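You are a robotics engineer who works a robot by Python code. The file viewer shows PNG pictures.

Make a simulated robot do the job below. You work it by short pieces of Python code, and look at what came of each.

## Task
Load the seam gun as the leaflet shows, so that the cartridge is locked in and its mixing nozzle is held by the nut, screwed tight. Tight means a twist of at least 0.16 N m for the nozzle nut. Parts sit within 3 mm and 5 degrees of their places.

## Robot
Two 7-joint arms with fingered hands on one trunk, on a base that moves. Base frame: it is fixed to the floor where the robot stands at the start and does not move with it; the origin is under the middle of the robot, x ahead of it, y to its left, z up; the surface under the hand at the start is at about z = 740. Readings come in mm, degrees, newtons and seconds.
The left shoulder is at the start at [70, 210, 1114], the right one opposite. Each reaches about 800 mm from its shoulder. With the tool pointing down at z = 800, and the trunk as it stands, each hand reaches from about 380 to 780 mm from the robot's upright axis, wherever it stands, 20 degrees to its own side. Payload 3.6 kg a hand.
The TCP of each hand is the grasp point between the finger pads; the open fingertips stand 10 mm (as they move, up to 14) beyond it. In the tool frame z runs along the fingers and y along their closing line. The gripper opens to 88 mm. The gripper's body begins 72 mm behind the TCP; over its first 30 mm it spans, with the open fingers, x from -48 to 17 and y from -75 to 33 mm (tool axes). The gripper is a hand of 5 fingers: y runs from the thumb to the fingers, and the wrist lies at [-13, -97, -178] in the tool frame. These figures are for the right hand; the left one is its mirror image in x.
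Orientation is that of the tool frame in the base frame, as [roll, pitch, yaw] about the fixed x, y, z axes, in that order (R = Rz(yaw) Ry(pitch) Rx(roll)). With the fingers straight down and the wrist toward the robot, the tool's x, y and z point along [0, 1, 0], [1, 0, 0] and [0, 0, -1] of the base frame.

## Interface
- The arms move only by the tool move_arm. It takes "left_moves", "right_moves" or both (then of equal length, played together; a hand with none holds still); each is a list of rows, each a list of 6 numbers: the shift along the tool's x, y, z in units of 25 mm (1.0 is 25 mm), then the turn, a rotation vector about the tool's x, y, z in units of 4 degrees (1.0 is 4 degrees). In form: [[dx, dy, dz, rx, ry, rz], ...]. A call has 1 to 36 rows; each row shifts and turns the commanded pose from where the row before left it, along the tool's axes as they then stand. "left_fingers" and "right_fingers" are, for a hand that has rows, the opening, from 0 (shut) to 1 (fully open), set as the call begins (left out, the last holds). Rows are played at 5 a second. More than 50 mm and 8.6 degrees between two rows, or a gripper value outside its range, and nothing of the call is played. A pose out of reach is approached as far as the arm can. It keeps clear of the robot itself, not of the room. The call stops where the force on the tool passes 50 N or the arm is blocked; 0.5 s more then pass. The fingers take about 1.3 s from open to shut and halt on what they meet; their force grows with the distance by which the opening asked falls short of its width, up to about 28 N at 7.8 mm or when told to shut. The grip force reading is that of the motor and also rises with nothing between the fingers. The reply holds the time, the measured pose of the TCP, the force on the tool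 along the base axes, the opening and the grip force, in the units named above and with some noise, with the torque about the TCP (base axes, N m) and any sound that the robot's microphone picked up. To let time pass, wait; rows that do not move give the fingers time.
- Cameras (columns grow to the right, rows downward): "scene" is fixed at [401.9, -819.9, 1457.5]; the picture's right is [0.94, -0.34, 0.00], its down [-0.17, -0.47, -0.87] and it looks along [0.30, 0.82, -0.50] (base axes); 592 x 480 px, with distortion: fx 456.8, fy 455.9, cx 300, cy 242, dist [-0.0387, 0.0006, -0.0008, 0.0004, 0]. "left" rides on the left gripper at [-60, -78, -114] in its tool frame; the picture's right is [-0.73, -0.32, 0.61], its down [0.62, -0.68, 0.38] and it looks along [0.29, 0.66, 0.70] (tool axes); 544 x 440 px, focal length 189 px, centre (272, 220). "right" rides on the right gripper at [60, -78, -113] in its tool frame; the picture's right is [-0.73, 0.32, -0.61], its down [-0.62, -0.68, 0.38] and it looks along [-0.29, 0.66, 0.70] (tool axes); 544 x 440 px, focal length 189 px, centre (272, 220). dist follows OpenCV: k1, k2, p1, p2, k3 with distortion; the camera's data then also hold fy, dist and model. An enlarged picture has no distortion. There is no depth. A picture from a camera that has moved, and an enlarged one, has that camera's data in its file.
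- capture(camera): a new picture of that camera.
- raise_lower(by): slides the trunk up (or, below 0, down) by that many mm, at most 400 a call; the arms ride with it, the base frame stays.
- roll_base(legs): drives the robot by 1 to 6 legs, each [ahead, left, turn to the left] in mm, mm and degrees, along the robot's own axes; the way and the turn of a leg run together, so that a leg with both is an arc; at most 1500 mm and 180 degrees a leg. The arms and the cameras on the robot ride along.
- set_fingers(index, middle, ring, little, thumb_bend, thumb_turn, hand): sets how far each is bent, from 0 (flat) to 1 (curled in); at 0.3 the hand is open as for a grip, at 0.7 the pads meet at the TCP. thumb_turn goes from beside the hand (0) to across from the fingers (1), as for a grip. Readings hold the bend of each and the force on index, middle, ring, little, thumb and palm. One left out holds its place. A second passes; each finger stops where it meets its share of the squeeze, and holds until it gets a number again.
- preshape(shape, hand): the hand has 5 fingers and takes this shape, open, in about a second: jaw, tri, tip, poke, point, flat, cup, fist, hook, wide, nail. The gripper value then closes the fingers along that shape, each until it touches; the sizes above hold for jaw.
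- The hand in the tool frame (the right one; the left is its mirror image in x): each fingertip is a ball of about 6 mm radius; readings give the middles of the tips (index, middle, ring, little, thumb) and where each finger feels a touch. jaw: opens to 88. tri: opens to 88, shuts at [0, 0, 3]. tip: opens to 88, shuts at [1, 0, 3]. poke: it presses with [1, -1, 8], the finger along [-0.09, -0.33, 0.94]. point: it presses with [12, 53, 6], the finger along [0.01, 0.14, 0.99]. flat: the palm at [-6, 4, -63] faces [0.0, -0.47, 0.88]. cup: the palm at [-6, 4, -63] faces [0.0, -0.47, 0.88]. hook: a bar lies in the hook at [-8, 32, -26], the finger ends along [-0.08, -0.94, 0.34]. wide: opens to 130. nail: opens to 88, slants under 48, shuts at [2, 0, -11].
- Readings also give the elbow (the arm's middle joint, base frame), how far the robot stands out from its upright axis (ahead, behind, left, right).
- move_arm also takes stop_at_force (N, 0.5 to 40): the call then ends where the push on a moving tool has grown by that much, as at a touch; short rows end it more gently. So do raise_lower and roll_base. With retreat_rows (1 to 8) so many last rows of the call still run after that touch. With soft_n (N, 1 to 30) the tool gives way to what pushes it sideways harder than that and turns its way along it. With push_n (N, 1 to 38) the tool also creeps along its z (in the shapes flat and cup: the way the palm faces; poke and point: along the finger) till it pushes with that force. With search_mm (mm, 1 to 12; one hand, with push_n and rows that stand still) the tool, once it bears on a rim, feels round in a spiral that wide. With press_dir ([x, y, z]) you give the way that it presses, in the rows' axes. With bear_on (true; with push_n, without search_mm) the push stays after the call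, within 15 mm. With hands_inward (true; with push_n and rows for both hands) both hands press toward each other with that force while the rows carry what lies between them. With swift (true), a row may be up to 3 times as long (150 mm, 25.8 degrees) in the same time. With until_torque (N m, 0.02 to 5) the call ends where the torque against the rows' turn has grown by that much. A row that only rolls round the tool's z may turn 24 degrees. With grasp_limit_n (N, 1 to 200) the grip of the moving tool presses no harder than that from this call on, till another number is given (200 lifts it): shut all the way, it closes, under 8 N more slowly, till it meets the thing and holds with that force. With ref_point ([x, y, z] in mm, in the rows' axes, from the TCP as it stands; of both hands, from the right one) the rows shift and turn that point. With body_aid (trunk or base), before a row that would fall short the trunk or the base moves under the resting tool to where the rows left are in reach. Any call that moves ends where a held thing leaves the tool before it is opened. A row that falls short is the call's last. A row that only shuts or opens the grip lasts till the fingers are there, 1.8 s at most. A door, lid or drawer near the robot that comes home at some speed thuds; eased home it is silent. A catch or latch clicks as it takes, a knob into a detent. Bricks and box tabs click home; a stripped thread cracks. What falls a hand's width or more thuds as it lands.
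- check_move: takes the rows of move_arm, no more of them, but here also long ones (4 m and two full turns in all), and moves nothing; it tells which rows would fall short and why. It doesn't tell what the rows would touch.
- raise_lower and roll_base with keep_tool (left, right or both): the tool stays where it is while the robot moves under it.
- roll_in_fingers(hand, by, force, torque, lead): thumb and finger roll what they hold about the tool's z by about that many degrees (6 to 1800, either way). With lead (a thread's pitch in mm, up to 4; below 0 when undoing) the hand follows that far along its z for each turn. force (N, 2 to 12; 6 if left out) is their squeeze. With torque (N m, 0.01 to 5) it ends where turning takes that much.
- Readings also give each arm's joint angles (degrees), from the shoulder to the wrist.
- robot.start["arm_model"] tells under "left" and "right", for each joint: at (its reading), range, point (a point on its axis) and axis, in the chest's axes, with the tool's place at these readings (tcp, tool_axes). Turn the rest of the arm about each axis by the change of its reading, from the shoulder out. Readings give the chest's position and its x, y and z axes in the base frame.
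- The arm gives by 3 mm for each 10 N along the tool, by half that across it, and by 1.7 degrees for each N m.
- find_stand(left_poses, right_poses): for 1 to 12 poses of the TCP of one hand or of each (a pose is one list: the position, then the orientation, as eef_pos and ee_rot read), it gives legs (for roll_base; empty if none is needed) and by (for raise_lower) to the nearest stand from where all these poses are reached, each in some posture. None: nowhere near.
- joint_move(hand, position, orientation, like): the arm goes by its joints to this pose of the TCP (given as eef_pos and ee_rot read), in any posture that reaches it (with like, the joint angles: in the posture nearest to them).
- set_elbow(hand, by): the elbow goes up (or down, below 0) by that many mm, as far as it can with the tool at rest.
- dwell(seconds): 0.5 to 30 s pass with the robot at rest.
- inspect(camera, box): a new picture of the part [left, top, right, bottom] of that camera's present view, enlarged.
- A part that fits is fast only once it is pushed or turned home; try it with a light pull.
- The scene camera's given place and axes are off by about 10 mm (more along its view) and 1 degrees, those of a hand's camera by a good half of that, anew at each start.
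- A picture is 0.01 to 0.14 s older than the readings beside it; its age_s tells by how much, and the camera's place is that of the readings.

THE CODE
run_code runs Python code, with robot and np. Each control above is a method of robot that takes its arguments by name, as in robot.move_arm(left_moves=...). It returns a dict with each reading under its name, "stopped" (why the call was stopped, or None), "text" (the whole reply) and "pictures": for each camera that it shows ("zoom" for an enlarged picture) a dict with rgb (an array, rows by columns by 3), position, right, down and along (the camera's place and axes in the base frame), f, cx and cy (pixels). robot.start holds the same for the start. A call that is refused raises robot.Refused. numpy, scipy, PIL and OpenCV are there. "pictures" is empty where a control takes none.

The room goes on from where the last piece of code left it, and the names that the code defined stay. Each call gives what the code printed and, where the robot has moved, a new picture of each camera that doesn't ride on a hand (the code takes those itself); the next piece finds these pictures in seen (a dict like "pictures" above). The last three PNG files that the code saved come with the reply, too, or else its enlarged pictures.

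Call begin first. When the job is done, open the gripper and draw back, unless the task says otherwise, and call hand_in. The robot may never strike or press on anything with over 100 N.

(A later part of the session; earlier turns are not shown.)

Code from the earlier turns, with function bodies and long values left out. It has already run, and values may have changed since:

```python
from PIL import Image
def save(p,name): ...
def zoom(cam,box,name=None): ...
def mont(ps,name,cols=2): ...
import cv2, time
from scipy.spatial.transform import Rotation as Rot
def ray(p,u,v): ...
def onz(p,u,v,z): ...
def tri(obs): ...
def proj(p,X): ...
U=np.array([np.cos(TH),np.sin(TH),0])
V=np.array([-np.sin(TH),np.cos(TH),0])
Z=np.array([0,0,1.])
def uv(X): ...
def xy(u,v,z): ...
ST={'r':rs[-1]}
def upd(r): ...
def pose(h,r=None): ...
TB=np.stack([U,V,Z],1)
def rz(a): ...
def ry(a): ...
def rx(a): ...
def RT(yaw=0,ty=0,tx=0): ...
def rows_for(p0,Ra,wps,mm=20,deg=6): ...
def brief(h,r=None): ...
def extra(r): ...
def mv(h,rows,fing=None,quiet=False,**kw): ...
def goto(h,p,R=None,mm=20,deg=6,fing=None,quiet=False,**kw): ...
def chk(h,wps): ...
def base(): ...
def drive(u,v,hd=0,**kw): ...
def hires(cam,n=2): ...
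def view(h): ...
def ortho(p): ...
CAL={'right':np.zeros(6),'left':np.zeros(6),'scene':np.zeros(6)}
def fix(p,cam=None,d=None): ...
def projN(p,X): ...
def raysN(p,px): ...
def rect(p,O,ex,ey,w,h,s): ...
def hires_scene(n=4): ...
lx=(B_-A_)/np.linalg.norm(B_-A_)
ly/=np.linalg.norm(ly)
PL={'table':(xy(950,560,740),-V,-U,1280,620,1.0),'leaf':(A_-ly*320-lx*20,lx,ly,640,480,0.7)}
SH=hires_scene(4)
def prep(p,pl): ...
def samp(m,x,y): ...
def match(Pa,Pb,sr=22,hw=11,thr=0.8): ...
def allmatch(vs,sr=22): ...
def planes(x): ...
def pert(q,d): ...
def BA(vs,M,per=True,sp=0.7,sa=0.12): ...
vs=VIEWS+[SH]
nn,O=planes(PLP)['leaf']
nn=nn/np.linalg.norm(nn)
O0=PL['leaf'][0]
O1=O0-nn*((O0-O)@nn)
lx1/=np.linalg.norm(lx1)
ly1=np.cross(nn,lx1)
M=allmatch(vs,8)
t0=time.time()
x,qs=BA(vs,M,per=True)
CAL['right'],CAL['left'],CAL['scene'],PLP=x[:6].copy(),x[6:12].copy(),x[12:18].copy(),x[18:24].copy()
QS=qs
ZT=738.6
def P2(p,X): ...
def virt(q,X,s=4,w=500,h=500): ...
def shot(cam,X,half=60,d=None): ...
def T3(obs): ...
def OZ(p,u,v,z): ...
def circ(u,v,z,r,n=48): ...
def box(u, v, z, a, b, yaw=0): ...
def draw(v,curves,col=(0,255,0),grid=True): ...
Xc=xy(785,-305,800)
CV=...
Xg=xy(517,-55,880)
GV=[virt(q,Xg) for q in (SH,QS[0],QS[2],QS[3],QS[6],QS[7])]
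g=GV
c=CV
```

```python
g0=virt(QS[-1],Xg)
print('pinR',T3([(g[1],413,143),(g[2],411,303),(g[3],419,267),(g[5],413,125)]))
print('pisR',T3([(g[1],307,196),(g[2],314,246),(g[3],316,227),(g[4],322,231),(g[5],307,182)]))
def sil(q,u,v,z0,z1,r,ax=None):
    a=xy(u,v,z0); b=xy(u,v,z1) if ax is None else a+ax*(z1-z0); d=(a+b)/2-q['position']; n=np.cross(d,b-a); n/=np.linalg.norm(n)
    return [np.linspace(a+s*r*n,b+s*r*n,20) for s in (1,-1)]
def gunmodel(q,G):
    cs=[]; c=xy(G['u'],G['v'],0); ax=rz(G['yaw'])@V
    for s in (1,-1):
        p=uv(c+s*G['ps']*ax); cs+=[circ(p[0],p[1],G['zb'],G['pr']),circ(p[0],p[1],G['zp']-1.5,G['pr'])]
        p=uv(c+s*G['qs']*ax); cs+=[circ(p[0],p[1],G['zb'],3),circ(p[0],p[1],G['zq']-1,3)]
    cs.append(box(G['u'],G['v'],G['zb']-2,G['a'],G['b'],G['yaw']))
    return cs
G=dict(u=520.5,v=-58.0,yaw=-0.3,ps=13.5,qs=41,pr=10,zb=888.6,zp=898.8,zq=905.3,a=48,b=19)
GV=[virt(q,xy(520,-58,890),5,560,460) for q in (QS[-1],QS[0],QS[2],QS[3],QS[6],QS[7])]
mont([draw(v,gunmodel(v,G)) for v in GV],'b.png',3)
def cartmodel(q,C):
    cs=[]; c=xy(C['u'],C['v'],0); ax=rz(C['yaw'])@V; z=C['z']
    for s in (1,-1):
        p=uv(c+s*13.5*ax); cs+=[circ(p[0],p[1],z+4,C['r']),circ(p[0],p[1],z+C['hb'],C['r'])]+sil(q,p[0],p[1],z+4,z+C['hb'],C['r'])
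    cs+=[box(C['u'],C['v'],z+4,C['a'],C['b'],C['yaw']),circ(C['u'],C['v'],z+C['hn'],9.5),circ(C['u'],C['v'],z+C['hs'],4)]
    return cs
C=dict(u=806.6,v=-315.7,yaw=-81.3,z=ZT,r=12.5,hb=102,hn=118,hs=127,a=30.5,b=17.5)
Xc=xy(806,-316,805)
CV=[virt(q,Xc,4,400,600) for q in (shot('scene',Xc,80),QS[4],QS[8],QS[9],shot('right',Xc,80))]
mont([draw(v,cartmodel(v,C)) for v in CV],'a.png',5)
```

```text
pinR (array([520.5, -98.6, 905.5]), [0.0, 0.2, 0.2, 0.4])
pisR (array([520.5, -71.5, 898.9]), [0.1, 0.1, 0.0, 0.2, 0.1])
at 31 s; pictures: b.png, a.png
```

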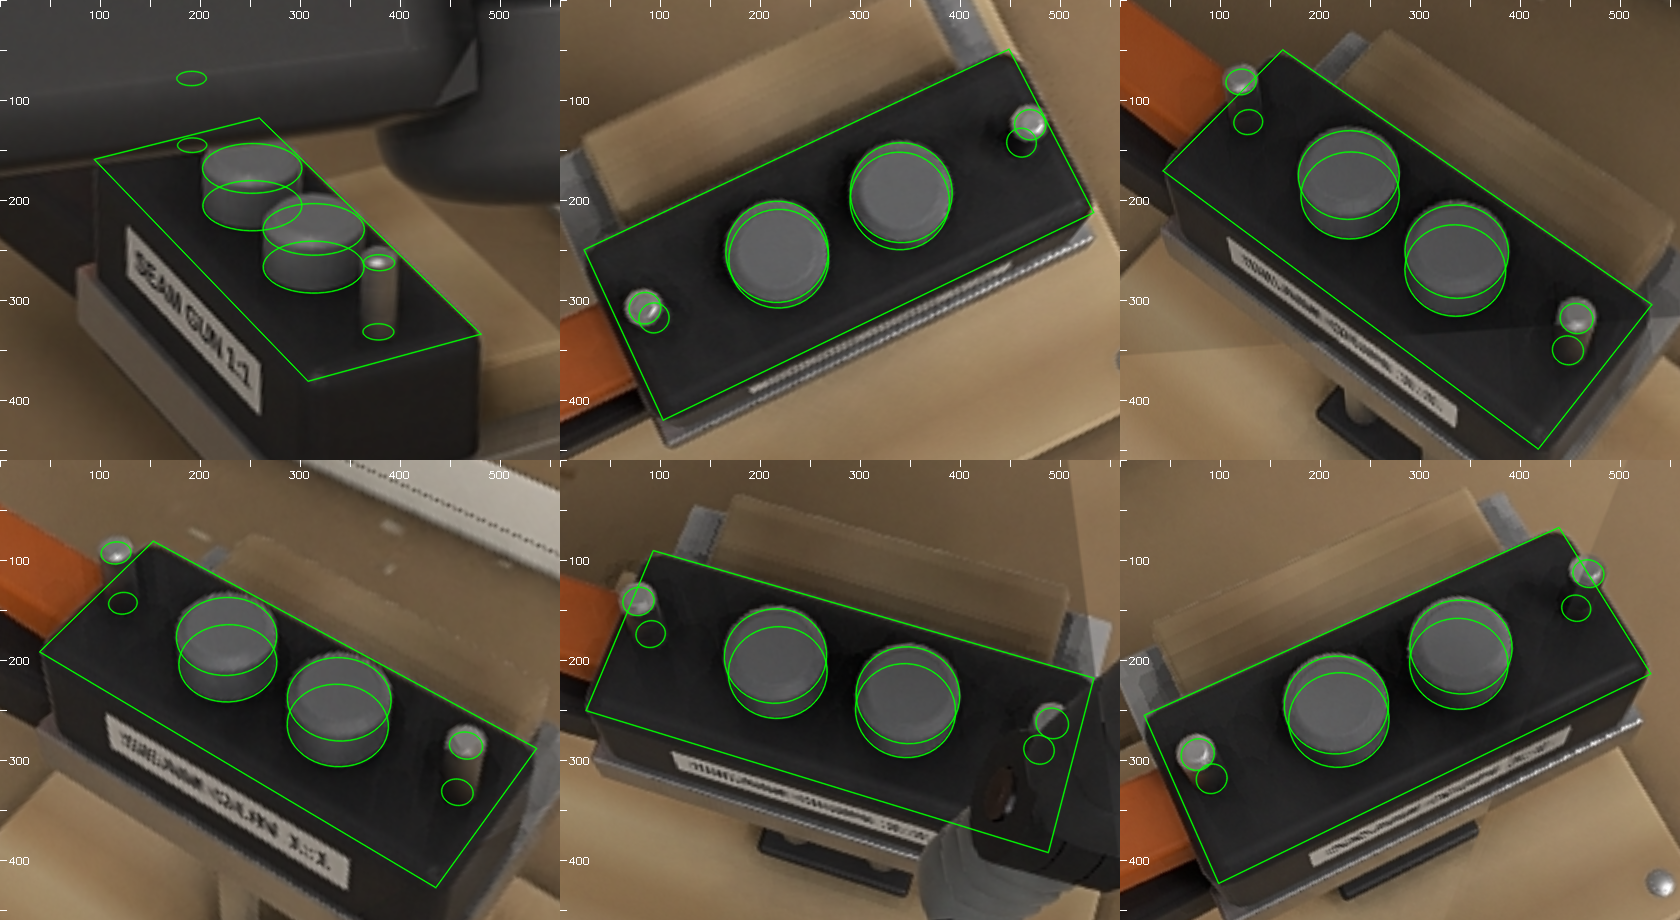

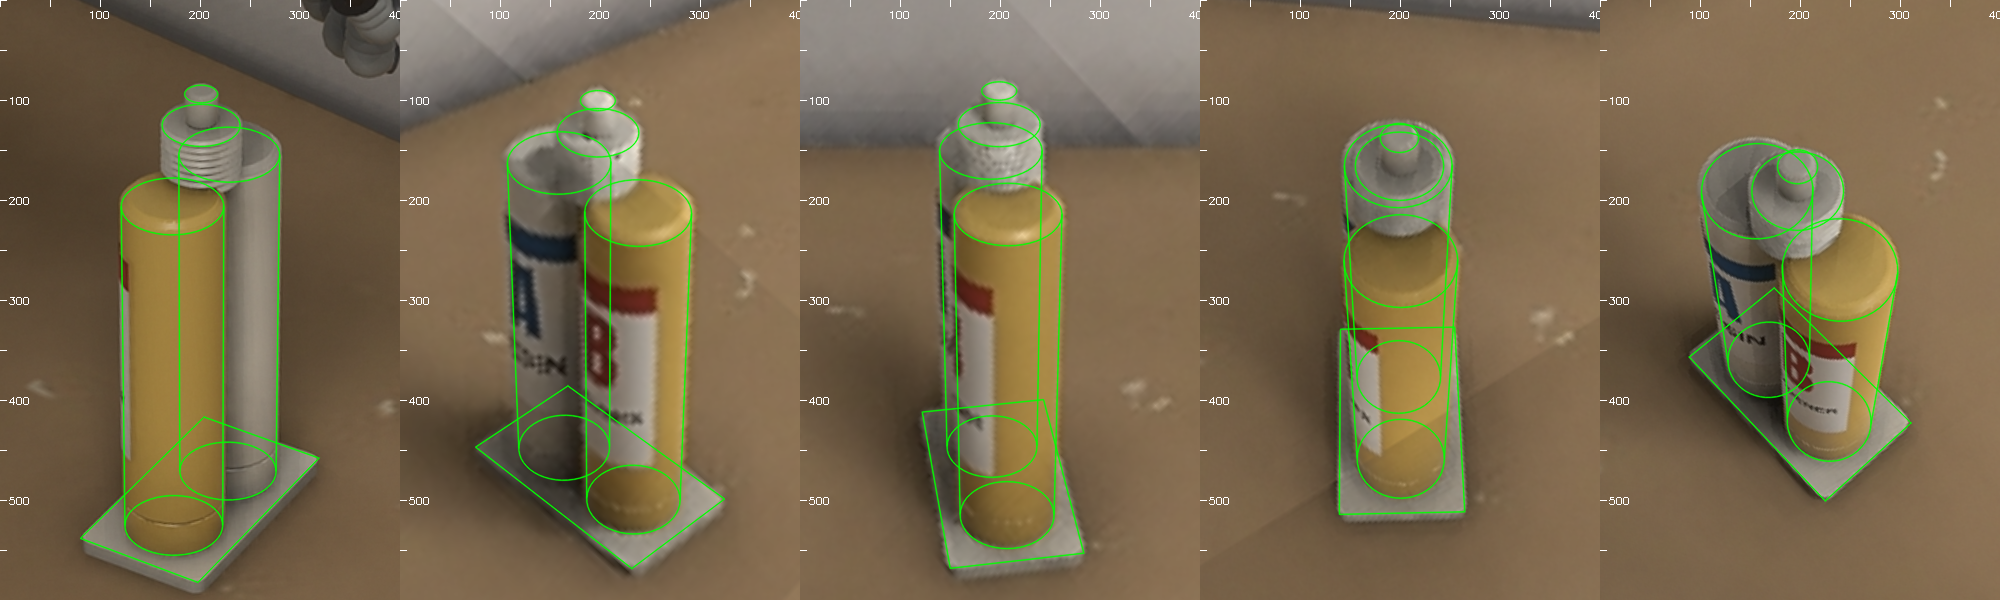

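```python
G.update(u=520.6,v=-58.0,zb=889.5)
ps=[]
for sh in ['tip','nail','tri']:
    r=upd(robot.preshape(shape=sh,hand='right')); print(sh,r['right_fingertips'],r['right_bend'])
    for f in (0.6,0.3,0.12):
        r=mv('right',[[0]*6]*5,f,quiet=True); print('  ',f,r['right_width'],r['right_fingertips'])
        if f==0.3:
            p,R=pose('right'); ps+= [virt(shot('scene',p-R[:,2]*40,90),p-R[:,2]*40,2.5,544,440),robot.capture(camera='right')['pictures']['right']]
    r=mv('right',[[0]*6]*5,1,quiet=True)
mont(ps,'a.png',2)
for yaw in (-81.3,8.7):
    print(yaw,chk('right',[(xy(806,-316,930),RT(yaw)),(xy(806,-316,825),RT(yaw)),(xy(806,-316,1000),RT(yaw)),(xy(600,-200,1030),RT(yaw+40)),(xy(520,-58,1010),RT(yaw+81)),(xy(520,-58,975),RT(yaw+81))]))
```

```text
tip [[0.5, 47.6, 1.9], [-6.9, -2.5, -35.5], [-21.4, -6.4, -41.8], [-31.0, -7.6, -46.4], [-0.2, -49.6, 1.1]] [0.31, 0.9, 0.92, 0.92, 0.33, 0.97]
   0.6 55.6 [[-0.8, 31.9, 3.5], [-7.3, -2.7, -39.0], [-21.0, -5.6, -46.4], [-30.8, -7.5, -50.5], [-0.4, -33.4, 3.0]]
   0.3 27.0 [[-0.6, 18.6, 3.0], [-7.3, -2.7, -39.0], [-21.0, -5.6, -46.4], [-30.7, -6.8, -52.2], [0.2, -19.7, 2.1]]
   0.12 10.1 [[-0.2, 10.7, 3.7], [-8.3, -3.6, -38.8], [-21.1, -6.4, -47.3], [-30.7, -6.8, -52.2], [0.5, -11.2, 4.0]]
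nail [[-0.2, 50.2, 2.0], [-8.3, -3.6, -38.8], [-21.1, -6.4, -47.3], [-30.7, -6.8, -52.2], [-0.1, -50.7, 0.8]] [0.3, 0.93, 0.95, 0.96, 0.33, 0.98]
   0.6 53.7 [[0.0, 31.4, -7.5], [-8.2, -2.3, -39.7], [-21.1, -6.4, -47.3], [-30.7, -6.8, -52.2], [0.5, -33.0, -7.8]]
   0.3 25.3 [[2.0, 18.7, -9.5], [-7.2, -2.8, -38.8], [-21.1, -6.4, -47.3], [-30.2, -6.7, -50.5], [1.5, -19.2, -10.9]]
   0.12 11.3 [[3.1, 12.0, -10.6], [-7.2, -2.8, -38.8], [-21.5, -5.8, -46.5], [-31.6, -7.0, -52.3], [1.9, -12.4, -11.4]]
tri [[7.4, 48.4, 2.8], [-7.5, 46.0, 4.0], [-21.5, -5.8, -46.5], [-31.6, -7.0, -52.3], [0.3, -50.1, 1.9]] [0.31, 0.34, 0.95, 0.97, 0.34, 0.97]
   0.6 52.6 [[7.5, 32.3, 2.3], [-6.9, 33.5, 2.6], [-21.5, -5.8, -46.5], [-31.7, -7.2, -50.6], [-0.1, -32.7, 2.6]]
   0.3 27.1 [[6.7, 18.9, 2.6], [-6.9, 19.2, 3.3], [-20.6, -5.9, -47.1], [-29.7, -6.9, -52.1], [-0.1, -20.2, 2.2]]
   0.12 9.2 [[7.0, 10.7, 3.8], [-6.3, 11.4, 2.5], [-21.4, -5.2, -45.8], [-31.2, -7.2, -52.2], [0.2, -12.0, 3.1]]
-81.3 right hand would fall short: row 2, 3, 4, 5 (row 2: the arm is stretched; short by 22.0 mm and 13.0 degrees; another posture of the arm reaches the last pose; with body_aid the robot looks for a place from which the rows are in reach)
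right fingertips at the last pose, as now bent (base frame): [[552.0, 154.0, 973.0], [557.0, 140.0, 972.0], [509.0, 107.0, 1021.0], [512.0, 97.0, 1027.0], [461.0, 112.0, 974.0]]
8.7 every row is in reach
right fingertips at the last pose, as now bent (base frame): [[483.0, 173.0, 973.0], [497.0, 178.0, 972.0], [530.0, 131.0, 1021.0], [539.0, 133.0, 1027.0], [525.0, 82.0, 974.0]]
at 69 s; pictures: scene, a.png
```

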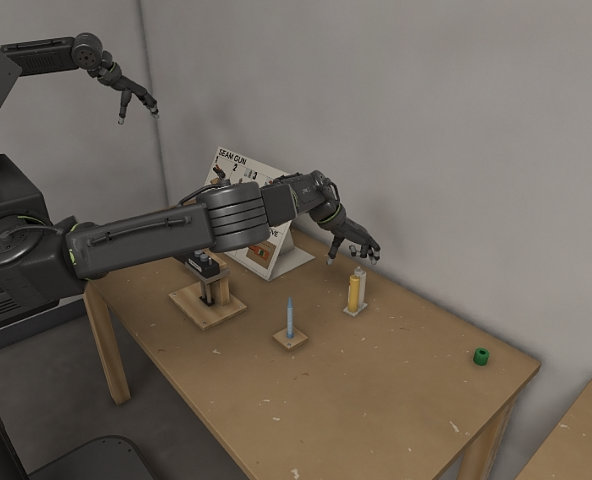

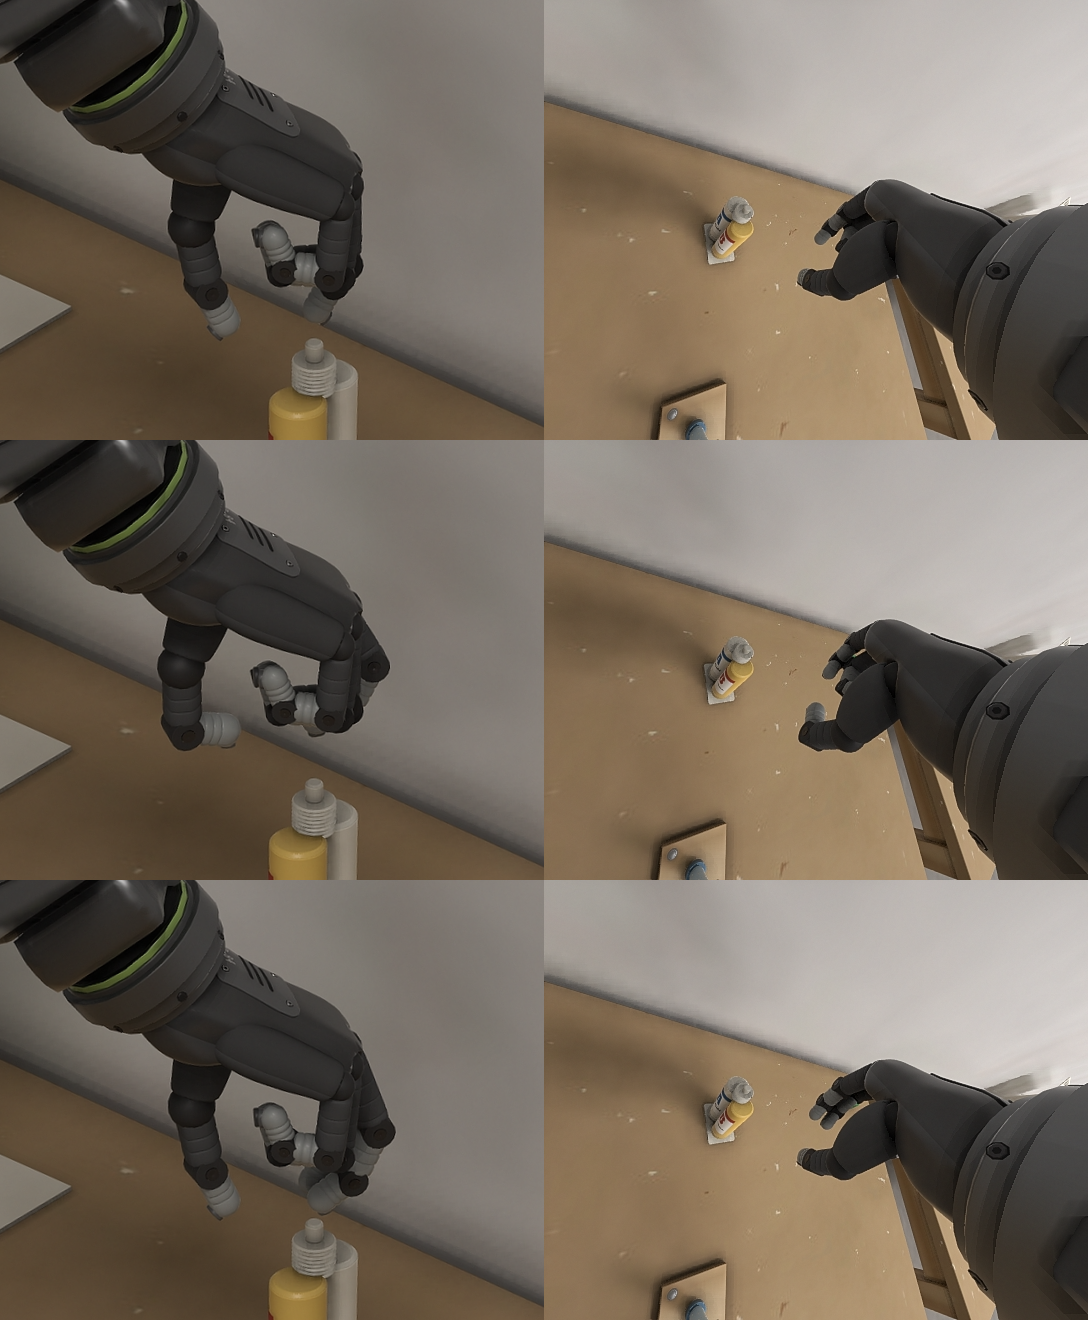

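```python
def fine(h,P,R,tol=0.4,ta=0.25,n=3,quiet=False):
    for i in range(n):
        p,Rm=pose(h); e=np.linalg.norm(P-p); a=np.degrees(np.linalg.norm(Rot.from_matrix(Rm.T@R).as_rotvec()))
        if e<tol and a<ta: break
        r=mv(h,rows_for(p,Rm,[(P,R)],10,3)+[[0]*6],quiet=True)
        if r['stopped']: print('STOP',r['stopped']); break
    if not quiet: brief(h)
Rc=RT(8.7)
goto('right',xy(806.6,-315.7,905),Rc,mm=20,fing=0.92); fine('right',xy(806.6,-315.7,905),Rc)
goto('right',xy(806.6,-315.7,862),Rc,mm=8,stop_at_force=4); fine('right',xy(806.6,-315.7,862),Rc)
Xc=xy(806,-316,845)
CV=[virt(shot(c_,Xc,80),Xc,4,600,600) for c_ in ('scene','right')]
mont([draw(v,cartmodel(v,C)) for v in CV],'a.png',2); print(ST['r']['right_fingertips'])
```

```text
right uvz [ 807.9 -317.6  902.8] rot(u,v,z) [0.5 0.1 8.9] F [1.1 1.1 0. ] M [0.03, -0.01, 0.04] w 80.3 ff [0.0, 0.0, 0.0, 0.1, 0.0, 0.0] stop None
  >> right joints allow a turn about the tool's z of: [60.0, -10.0]
right uvz [ 805.6 -316.2  904.4] rot(u,v,z) [0.2 0.3 9.1] F [-0.2 -1.4 -0.2] M [0.02, -0.01, -0.01] w 80.3 ff [0.1, 0.1, 0.0, 0.1, 0.0, 0.0] stop None
right uvz [ 808.6 -315.8  861.9] rot(u,v,z) [ 0.1 -0.2  8.6] F [ 0.3  0.4 -0.3] M [-0.01, 0.03, 0.02] w 80.3 ff [0.0, 0.1, 0.1, 0.0, 0.0, 0.0] stop None
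  >> right joints allow a turn about the tool's z of: [60.0, -10.0]
right uvz [ 808.  -314.5  862.3] rot(u,v,z) [ 0.1 -0.1  8.6] F [-0.4 -0.3 -0.1] M [0.01, 0.01, -0.03] w 80.3 ff [0.1, 0.0, 0.0, 0.0, 0.0, 0.1] stop None
[[8.1, 46.2, 2.6], [-6.8, 47.4, 3.6], [-21.4, -5.2, -45.8], [-31.2, -7.2, -52.2], [0.0, -47.0, 2.0]]
at 80 s; pictures: scene, a.png
```

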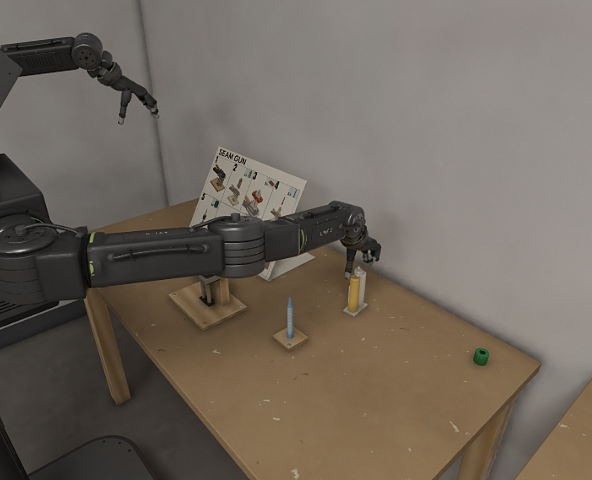

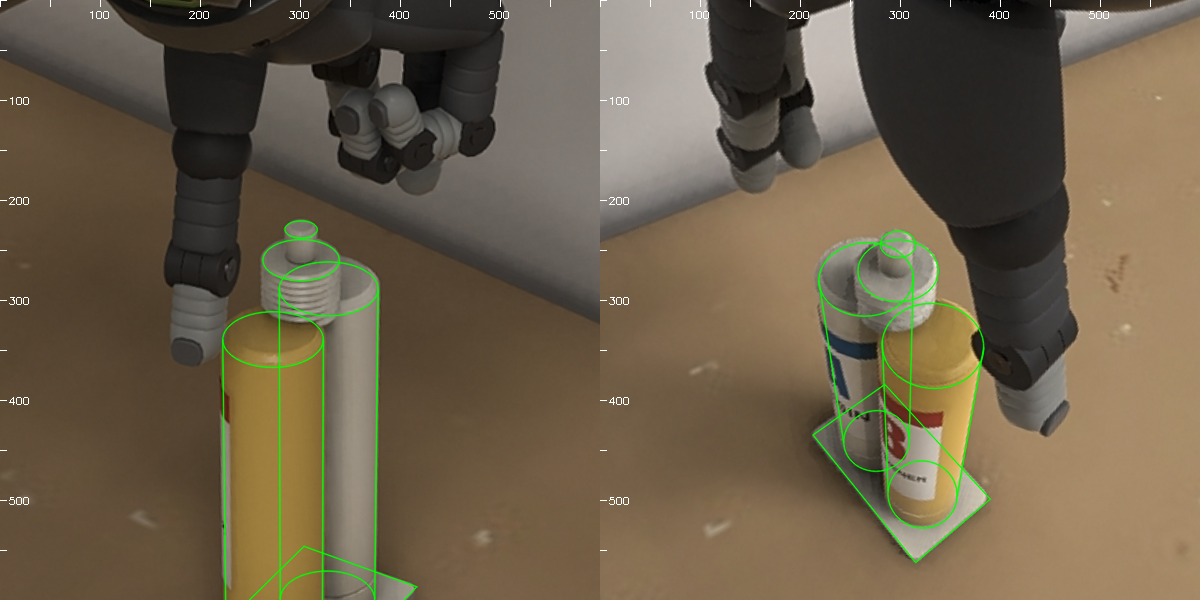

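```python
Pg=xy(806.6,-315.7,830.5)
goto('right',Pg,Rc,mm=6,stop_at_force=4)
for i in range(4):
    p,Rm=pose('right'); e=Pg-p
    if np.linalg.norm(e)<0.5: break
    r=mv('right',rows_for(p,Rm,[(p+0.7*e,Rc)],10,3),quiet=True); print('cmd',uv(0.7*e),'got',uv(pose('right')[0]-p),r['chest position'],r['right_joint angles'])
    p=pose('right')[0]; upd(robot.dwell(seconds=0.5)); print('   drift',uv(pose('right')[0]-p))
brief('right')
CV=[virt(shot(c_,Xc,80),Xc,4,600,600) for c_ in ('scene','right')]
mont([draw(v,cartmodel(v,C)) for v in CV],'a.png',2)
```

```text
right uvz [ 807.1 -316.8  832.4] rot(u,v,z) [ 0.1 -0.2  8.6] F [ 0.3 -0.4 -0.5] M [-0.02, 0.01, -0.01] w 80.3 ff [0.0, 0.0, 0.1, 0.0, 0.0, 0.1] stop None
  >> right joints allow a turn about the tool's z of: [50.0, 0.0]
cmd [-0.4  0.7 -1.3] got [-1.5  0.3 -2.3] [81.6, -10.4, 1115.2] [82.8, 26.3, -101.2, 35.2, 97.6, -39.6, 0.5]
   drift [0.5 0.2 0. ]
cmd [0.3 0.3 0.3] got [-0.1  0.5  0. ] [81.6, -10.5, 1115.1] [82.7, 26.7, -100.8, 35.7, 97.8, -39.3, -0.1]
   drift [-0.1  0.1 -0.1]
cmd [ 0.4 -0.1  0.3] got [ 1.1 -0.6 -0.8] [81.6, -10.4, 1115.2] [82.5, 26.2, -100.6, 34.7, 98.0, -39.5, -0.3]
   drift [0.  0.  0.1]
cmd [-0.3  0.3  0.8] got [-0.1  0.8  2.1] [81.6, -10.5, 1115.2] [82.8, 26.7, -100.9, 35.7, 97.6, -39.4, 0.6]
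   drift [-0.3  0.6  0.1]
right uvz [ 806.6 -314.8  831.5] rot(u,v,z) [-0.  -0.   8.6] F [ 0.2 -0.7 -0.1] M [0.02, 0.0, 0.01] w 80.3 ff [0.0, 0.1, 0.0, 0.0, 0.0, 0.0] stop None
at 86 s; pictures: scene, a.png
```

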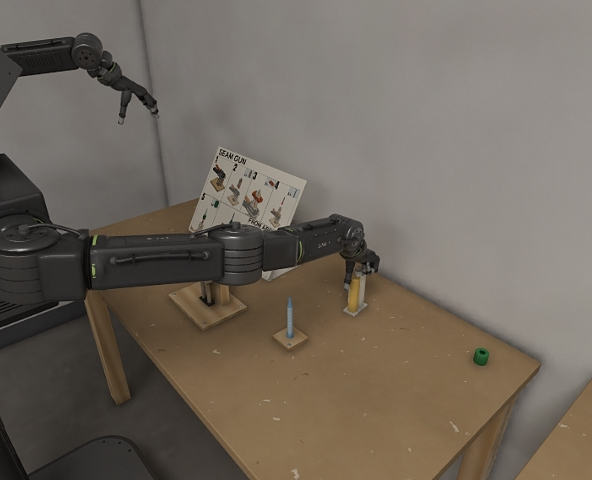

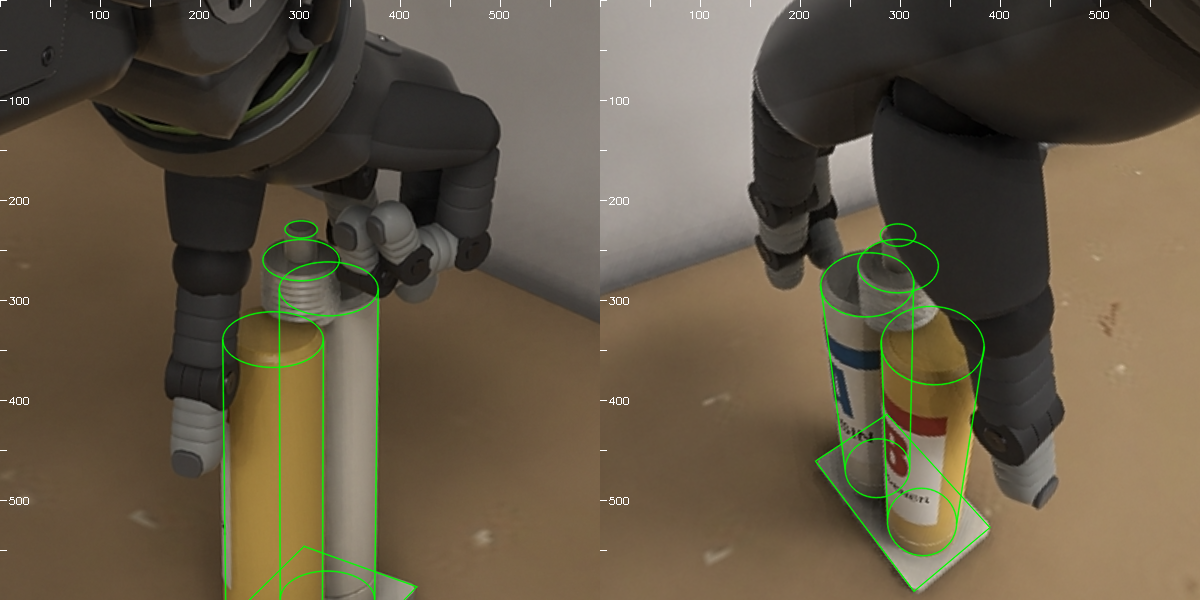

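```python
r=mv('right',[[0]*6]*4,0.7)
r=mv('right',[[0]*6]*8,0.0,grasp_limit_n=5)
r=mv('right',[[0]*6]*5,0.0,grasp_limit_n=20); print(r['right_fingertips'],r['right_gripper_force']); print(r['text'])
CV=[virt(shot(c_,xy(806,-316,805),80),xy(806,-316,805),4,600,700) for c_ in ('scene','right')]
mont([draw(v,cartmodel(v,C)) for v in CV],'a.png',2)
```

```text
right uvz [ 805.3 -314.9  831. ] rot(u,v,z) [-0.  -0.   8.6] F [0.1 0.3 0.2] M [-0.03, -0.01, -0.04] w 61.4 ff [0.0, 0.1, 0.0, 0.0, 0.0, 0.0] stop None
  >> right joints allow a turn about the tool's z of: [50.0, 0.0]
right uvz [ 805.3 -314.9  830.8] rot(u,v,z) [-0.   0.1  8.6] F [-0.5 -0.2  0.2] M [0.01, -0.01, 0.02] w 46.7 ff [2.0, 2.4, 0.1, 0.1, 4.5, 0.0] stop None
  >> right joints allow a turn about the tool's z of: [50.0, 0.0]
right uvz [ 805.3 -315.   830.9] rot(u,v,z) [-0.  -0.   8.6] F [ 0.2  0.2 -0.3] M [0.0, -0.04, -0.03] w 40.3 ff [9.4, 10.1, 0.0, 0.1, 18.9, 0.1] stop None
  >> right joints allow a turn about the tool's z of: [50.0, 0.0]
[[8.3, 26.9, 3.1], [-8.4, 28.6, 3.5], [-21.1, -4.4, -54.4], [-30.8, -5.4, -58.5], [-0.5, -28.5, 2.3]] 20.3
time_s: 91.0
left_eef_pos: [423.3, 462.8, 1158.4]
left_ee_rot: [-179.9, 0.2, 111.1]
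left_wrist_force: [0.4, 0.7, 0.8]
left_mean force: [-0.31, 0.06, -0.13]
left_moment: [-0.03, -0.02, 0.02]
left_width: 87.5
left_gripper_force: 0.1
left_shape: jaw
left_bend: [0.3, 0.3, 0.3, 0.3, 0.3, 0.97]
left_finger forces: [0.0, 0.0, 0.0, 0.0, 0.1, 0.0]
left_fingertips: [[-5.9, 48.6, 1.9], [9.1, 50.2, 3.1], [22.7, 50.3, 0.7], [35.9, 48.1, -15.1], [-0.4, -50.1, 0.7]]
left_joint angles: [-10.2, 124.7, 29.5, 105.4, 108.0, -63.0, 33.3]
left_elbow: [37.3, 458.0, 1294.6]
right_eef_pos: [864.6, -10.0, 830.9]
right_ee_rot: [180.0, 0.0, 119.3]
right_wrist_force: [0.1, 0.3, -0.3]
right_mean force: [-0.3, 0.05, 0.03]
right_moment: [0.02, -0.04, -0.03]
right_width: 40.3
right_gripper_force: 20.3
right_shape: tri
right_bend: [0.51, 0.49, 1.0, 1.0, 0.54, 1.0]
right_finger forces: [9.4, 10.1, 0.0, 0.1, 18.9, 0.1]
right_fingertips: [[8.3, 26.9, 3.1], [-8.4, 28.6, 3.5], [-21.1, -4.4, -54.4], [-30.8, -5.4, -58.5], [-0.5, -28.5, 2.3]]
right_touch: [[6.3, 24.1, 2.8], [-5.9, 26.2, 2.8], -, -, [0.9, -26.0, 2.2]]
right_joint angles: [82.9, 26.8, -101.0, 36.0, 97.4, -39.4, 0.9]
right_elbow: [523.2, -186.0, 1076.5]
right joints allow a turn about the tool's z of: [50.0, 0.0]
trunk travel left (down, up): [-650.0, 290.0]
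robot x, y, heading: [75.8, -7.0, 20.8]
stands out: [794.0, 267.0, 533.0, 387.0]
chest position: [81.6, -10.5, 1115.2]
chest axes: [[0.9337, 0.358, -0.003], [-0.358, 0.9337, -0.0004], [0.0026, 0.0015, 1.0]]
at 91 s; pictures: scene, a.png
```

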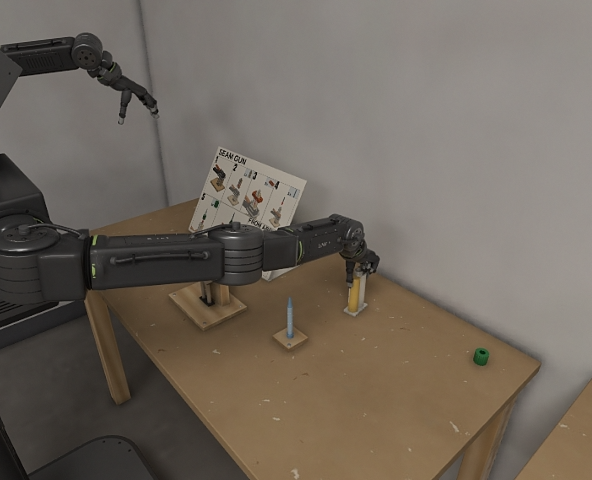

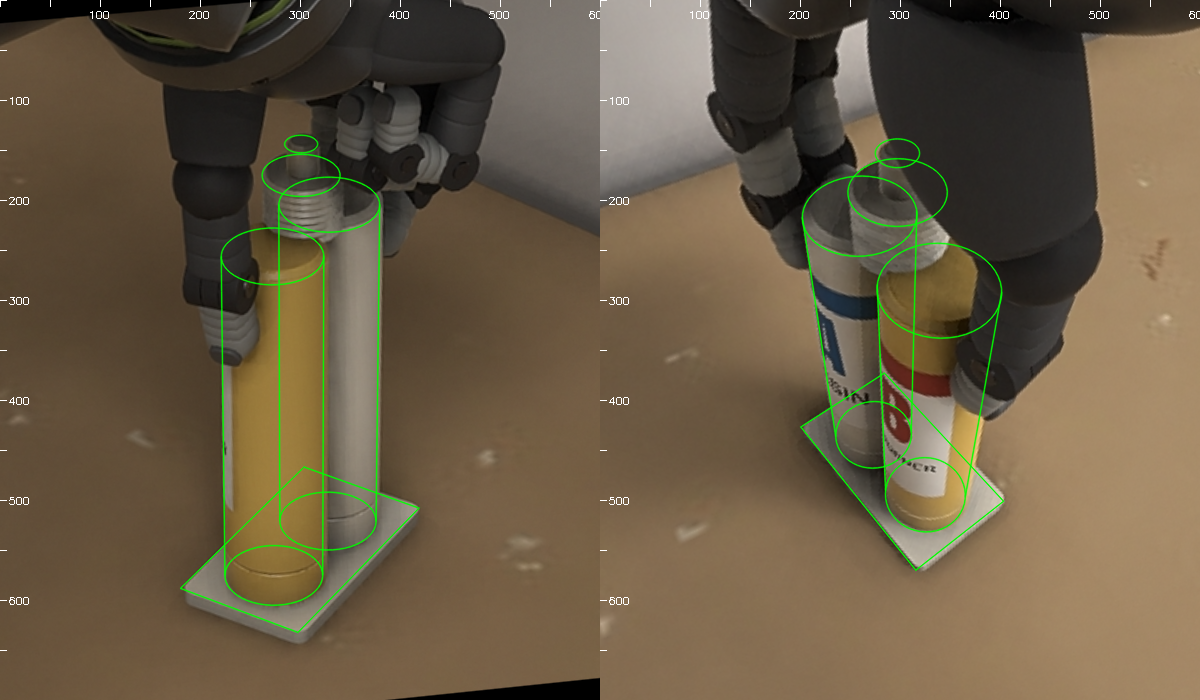

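```python
p,R=pose('right'); HC=np.linalg.inv(np.block([[R,p[:,None]],[np.zeros((1,3)),np.ones((1,1))]]))
goto('right',p+Z*25,mm=6)
goto('right',xy(780,-316,1020),Rc,mm=15)
print(chk('right',[(xy(600,-250,1030),RT(50)),(xy(520.6,-58,1020),RT(89.7)),(xy(520.6,-58,980),RT(89.7))]))
goto('right',xy(600,-250,1030),RT(50),mm=18,deg=5)
goto('right',xy(520.6,-58,1025),RT(89.7),mm=18,deg=5)
print(ST['r']['right_joint angles'],ST['r']['right_fingertips'])
Xg=xy(520,-58,950)
CV=[virt(shot(c_,Xg,90),Xg,3.5,600,700) for c_ in ('scene','right')]
mont([draw(v,gunmodel(v,G)) for v in CV],'a.png',2)
save(robot.capture(camera='left')['pictures']['left'],'b.png')
```

```text
right uvz [ 806.  -314.   855.5] rot(u,v,z) [-0.   0.1  8.6] F [ 1.1  0.2 -0.9] M [-0.03, -0.03, -0.02] w 40.3 ff [9.5, 10.3, 0.0, 0.0, 18.8, 0.1] stop None
  >> right joints allow a turn about the tool's z of: [60.0, -10.0]
right uvz [ 779.5 -315.9 1020.2] rot(u,v,z) [0.1 0.1 9.1] F [ 0.  -0.4 -1.7] M [-0.02, 0.02, 0.03] w 40.3 ff [9.5, 10.1, 0.0, 0.0, 18.7, 0.0] stop None
  >> right joints allow a turn about the tool's z of: [70.0, -30.0]
every row is in reach
right fingertips at the last pose, as now bent (base frame): [[492.0, 152.0, 975.0], [506.0, 160.0, 975.0], [529.0, 133.0, 1033.0], [539.0, 136.0, 1038.0], [519.0, 103.0, 975.0]]
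right uvz [ 599.4 -250.3 1029. ] rot(u,v,z) [-0.3  0.2 50.2] F [-0.  -0.4 -0.6] M [0.02, 0.02, 0.01] w 40.4 ff [9.5, 10.2, 0.0, 0.0, 18.5, 0.1] stop None
  >> right joints allow a turn about the tool's z of: [120.0, -50.0]
right uvz [ 521.9  -56.8 1026.3] rot(u,v,z) [ 0.2 -0.1 89.3] F [-0.7  0.5 -1.1] M [-0.01, 0.04, -0.01] w 40.3 ff [10.3, 11.8, 0.0, 0.0, 19.5, 0.1] stop None
  >> right joints allow a turn about the tool's z of: [170.0, -50.0]
[105.9, 37.8, -93.7, 104.7, 119.2, -58.6, -26.3] [[6.6, 27.6, 3.1], [-7.6, 28.4, 2.6], [-21.2, -4.1, -54.8], [-30.8, -5.4, -58.5], [1.5, -28.5, 3.1]]
at 102 s; pictures: scene, a.png, b.png
```

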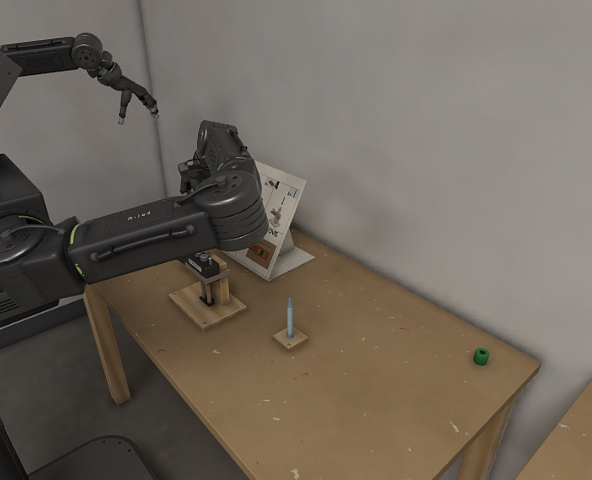

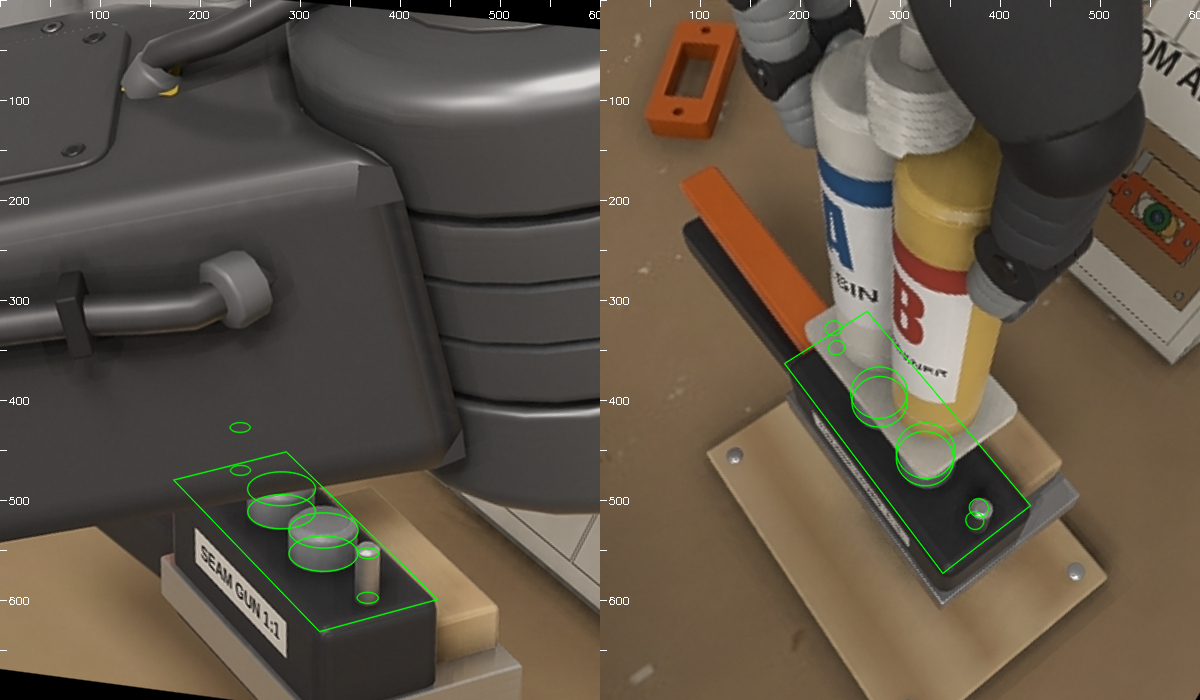

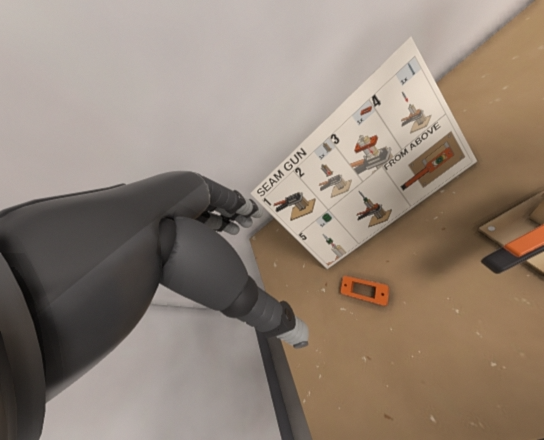

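```python
def T44(p,R): return np.block([[R,np.array(p,float)[:,None]],[np.zeros((1,3)),np.ones((1,1))]])
def objT(u,v,z,yaw): return T44(xy(u,v,z),rz(yaw)@TB)   # object axes: x=U-like, y=long axis, z up
def ocirc(T,x,y,z,r,n=48): a=np.linspace(0,2*np.pi,n+1); return (T[:3,:3]@np.stack([x+r*np.cos(a),y+r*np.sin(a),z+0*a])).T+T[:3,3]
def obox(T,z,a,b): return (T[:3,:3]@np.array([(j*b,i*a,z) for i,j in [(1,1),(1,-1),(-1,-1),(-1,1),(1,1)]]).T).T+T[:3,3]
def osil(q,T,x,y,z0,z1,r0,r1=None):
    r1=r0 if r1 is None else r1
    a=T[:3,:3]@[x,y,z0]+T[:3,3]; b=T[:3,:3]@[x,y,z1]+T[:3,3]; ax=(b-a)/np.linalg.norm(b-a)
    d=q['position']-a; d=d-ax*(d@ax); D=np.linalg.norm(d); d/=D; n=np.cross(ax,d); k=min(r0/D,0.99)
    return [np.linspace(a+r0*(k*d+s*np.sqrt(1-k*k)*n),b+r1*(k*d+s*np.sqrt(1-k*k)*n),20) for s in (1,-1)]
def cartT(q,T):
    cs=[]
    for s in (1,-1): cs+=[ocirc(T,0,s*13.5,4,12.5),ocirc(T,0,s*13.5,102,12.5)]+osil(q,T,0,s*13.5,4,102,12.5)
    return cs+[obox(T,4,30.5,17.5),ocirc(T,0,0,118,9.5),ocirc(T,0,0,127,4)]
def descT(T):
    e=Rot.from_matrix(TB.T@T[:3,:3]).as_euler('xyz',degrees=True); return 'uvz %s tilt(u,v) yaw %s'%(uv(T[:3,3]),e)
def TT(h): return T44(*pose(h))
def ov(v,a,b=[],c=[]):
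    w=dict(v); w['rgb']=draw(w,b,(0,255,255),False); w['rgb']=draw(w,c,(255,0,255),False); return draw(w,a)
INH=HC@objT(807.2,-316.0,ZT,-81.3)
Tgoal=objT(G['u'],G['v'],905,G['yaw']); Th=Tgoal@np.linalg.inv(INH); print(uv(Th[:3,3]))
goto('right',Th[:3,3],Th[:3,:3],mm=6,stop_at_force=4)
To=TT('right')@INH; print(descT(To))
Xg=xy(520,-58,915)
v1=virt(shot('right',Xg,55),Xg,7,800,800); v0=virt(shot('scene',Xg,55),Xg,7,800,800)
mont([ov(v,cartT(v,To),gunmodel(v,G)) for v in (v0,v1)],'a.png',2)
```

```text
[519.3 -59.8 997.3]
right uvz [520.3 -61.  996.9] rot(u,v,z) [-0.5 -0.1 89.7] F [ 0.4  0.1 -1.3] M [0.03, 0.01, 0.01] w 40.3 ff [10.3, 11.9, 0.0, 0.0, 19.3, 0.0] stop None
  >> right joints allow a turn about the tool's z of: [170.0, -60.0]
uvz [522.5 -59.  904.6] tilt(u,v) yaw [ 0.1 -0.5 -0.2]
at 103 s; pictures: scene, a.png
```

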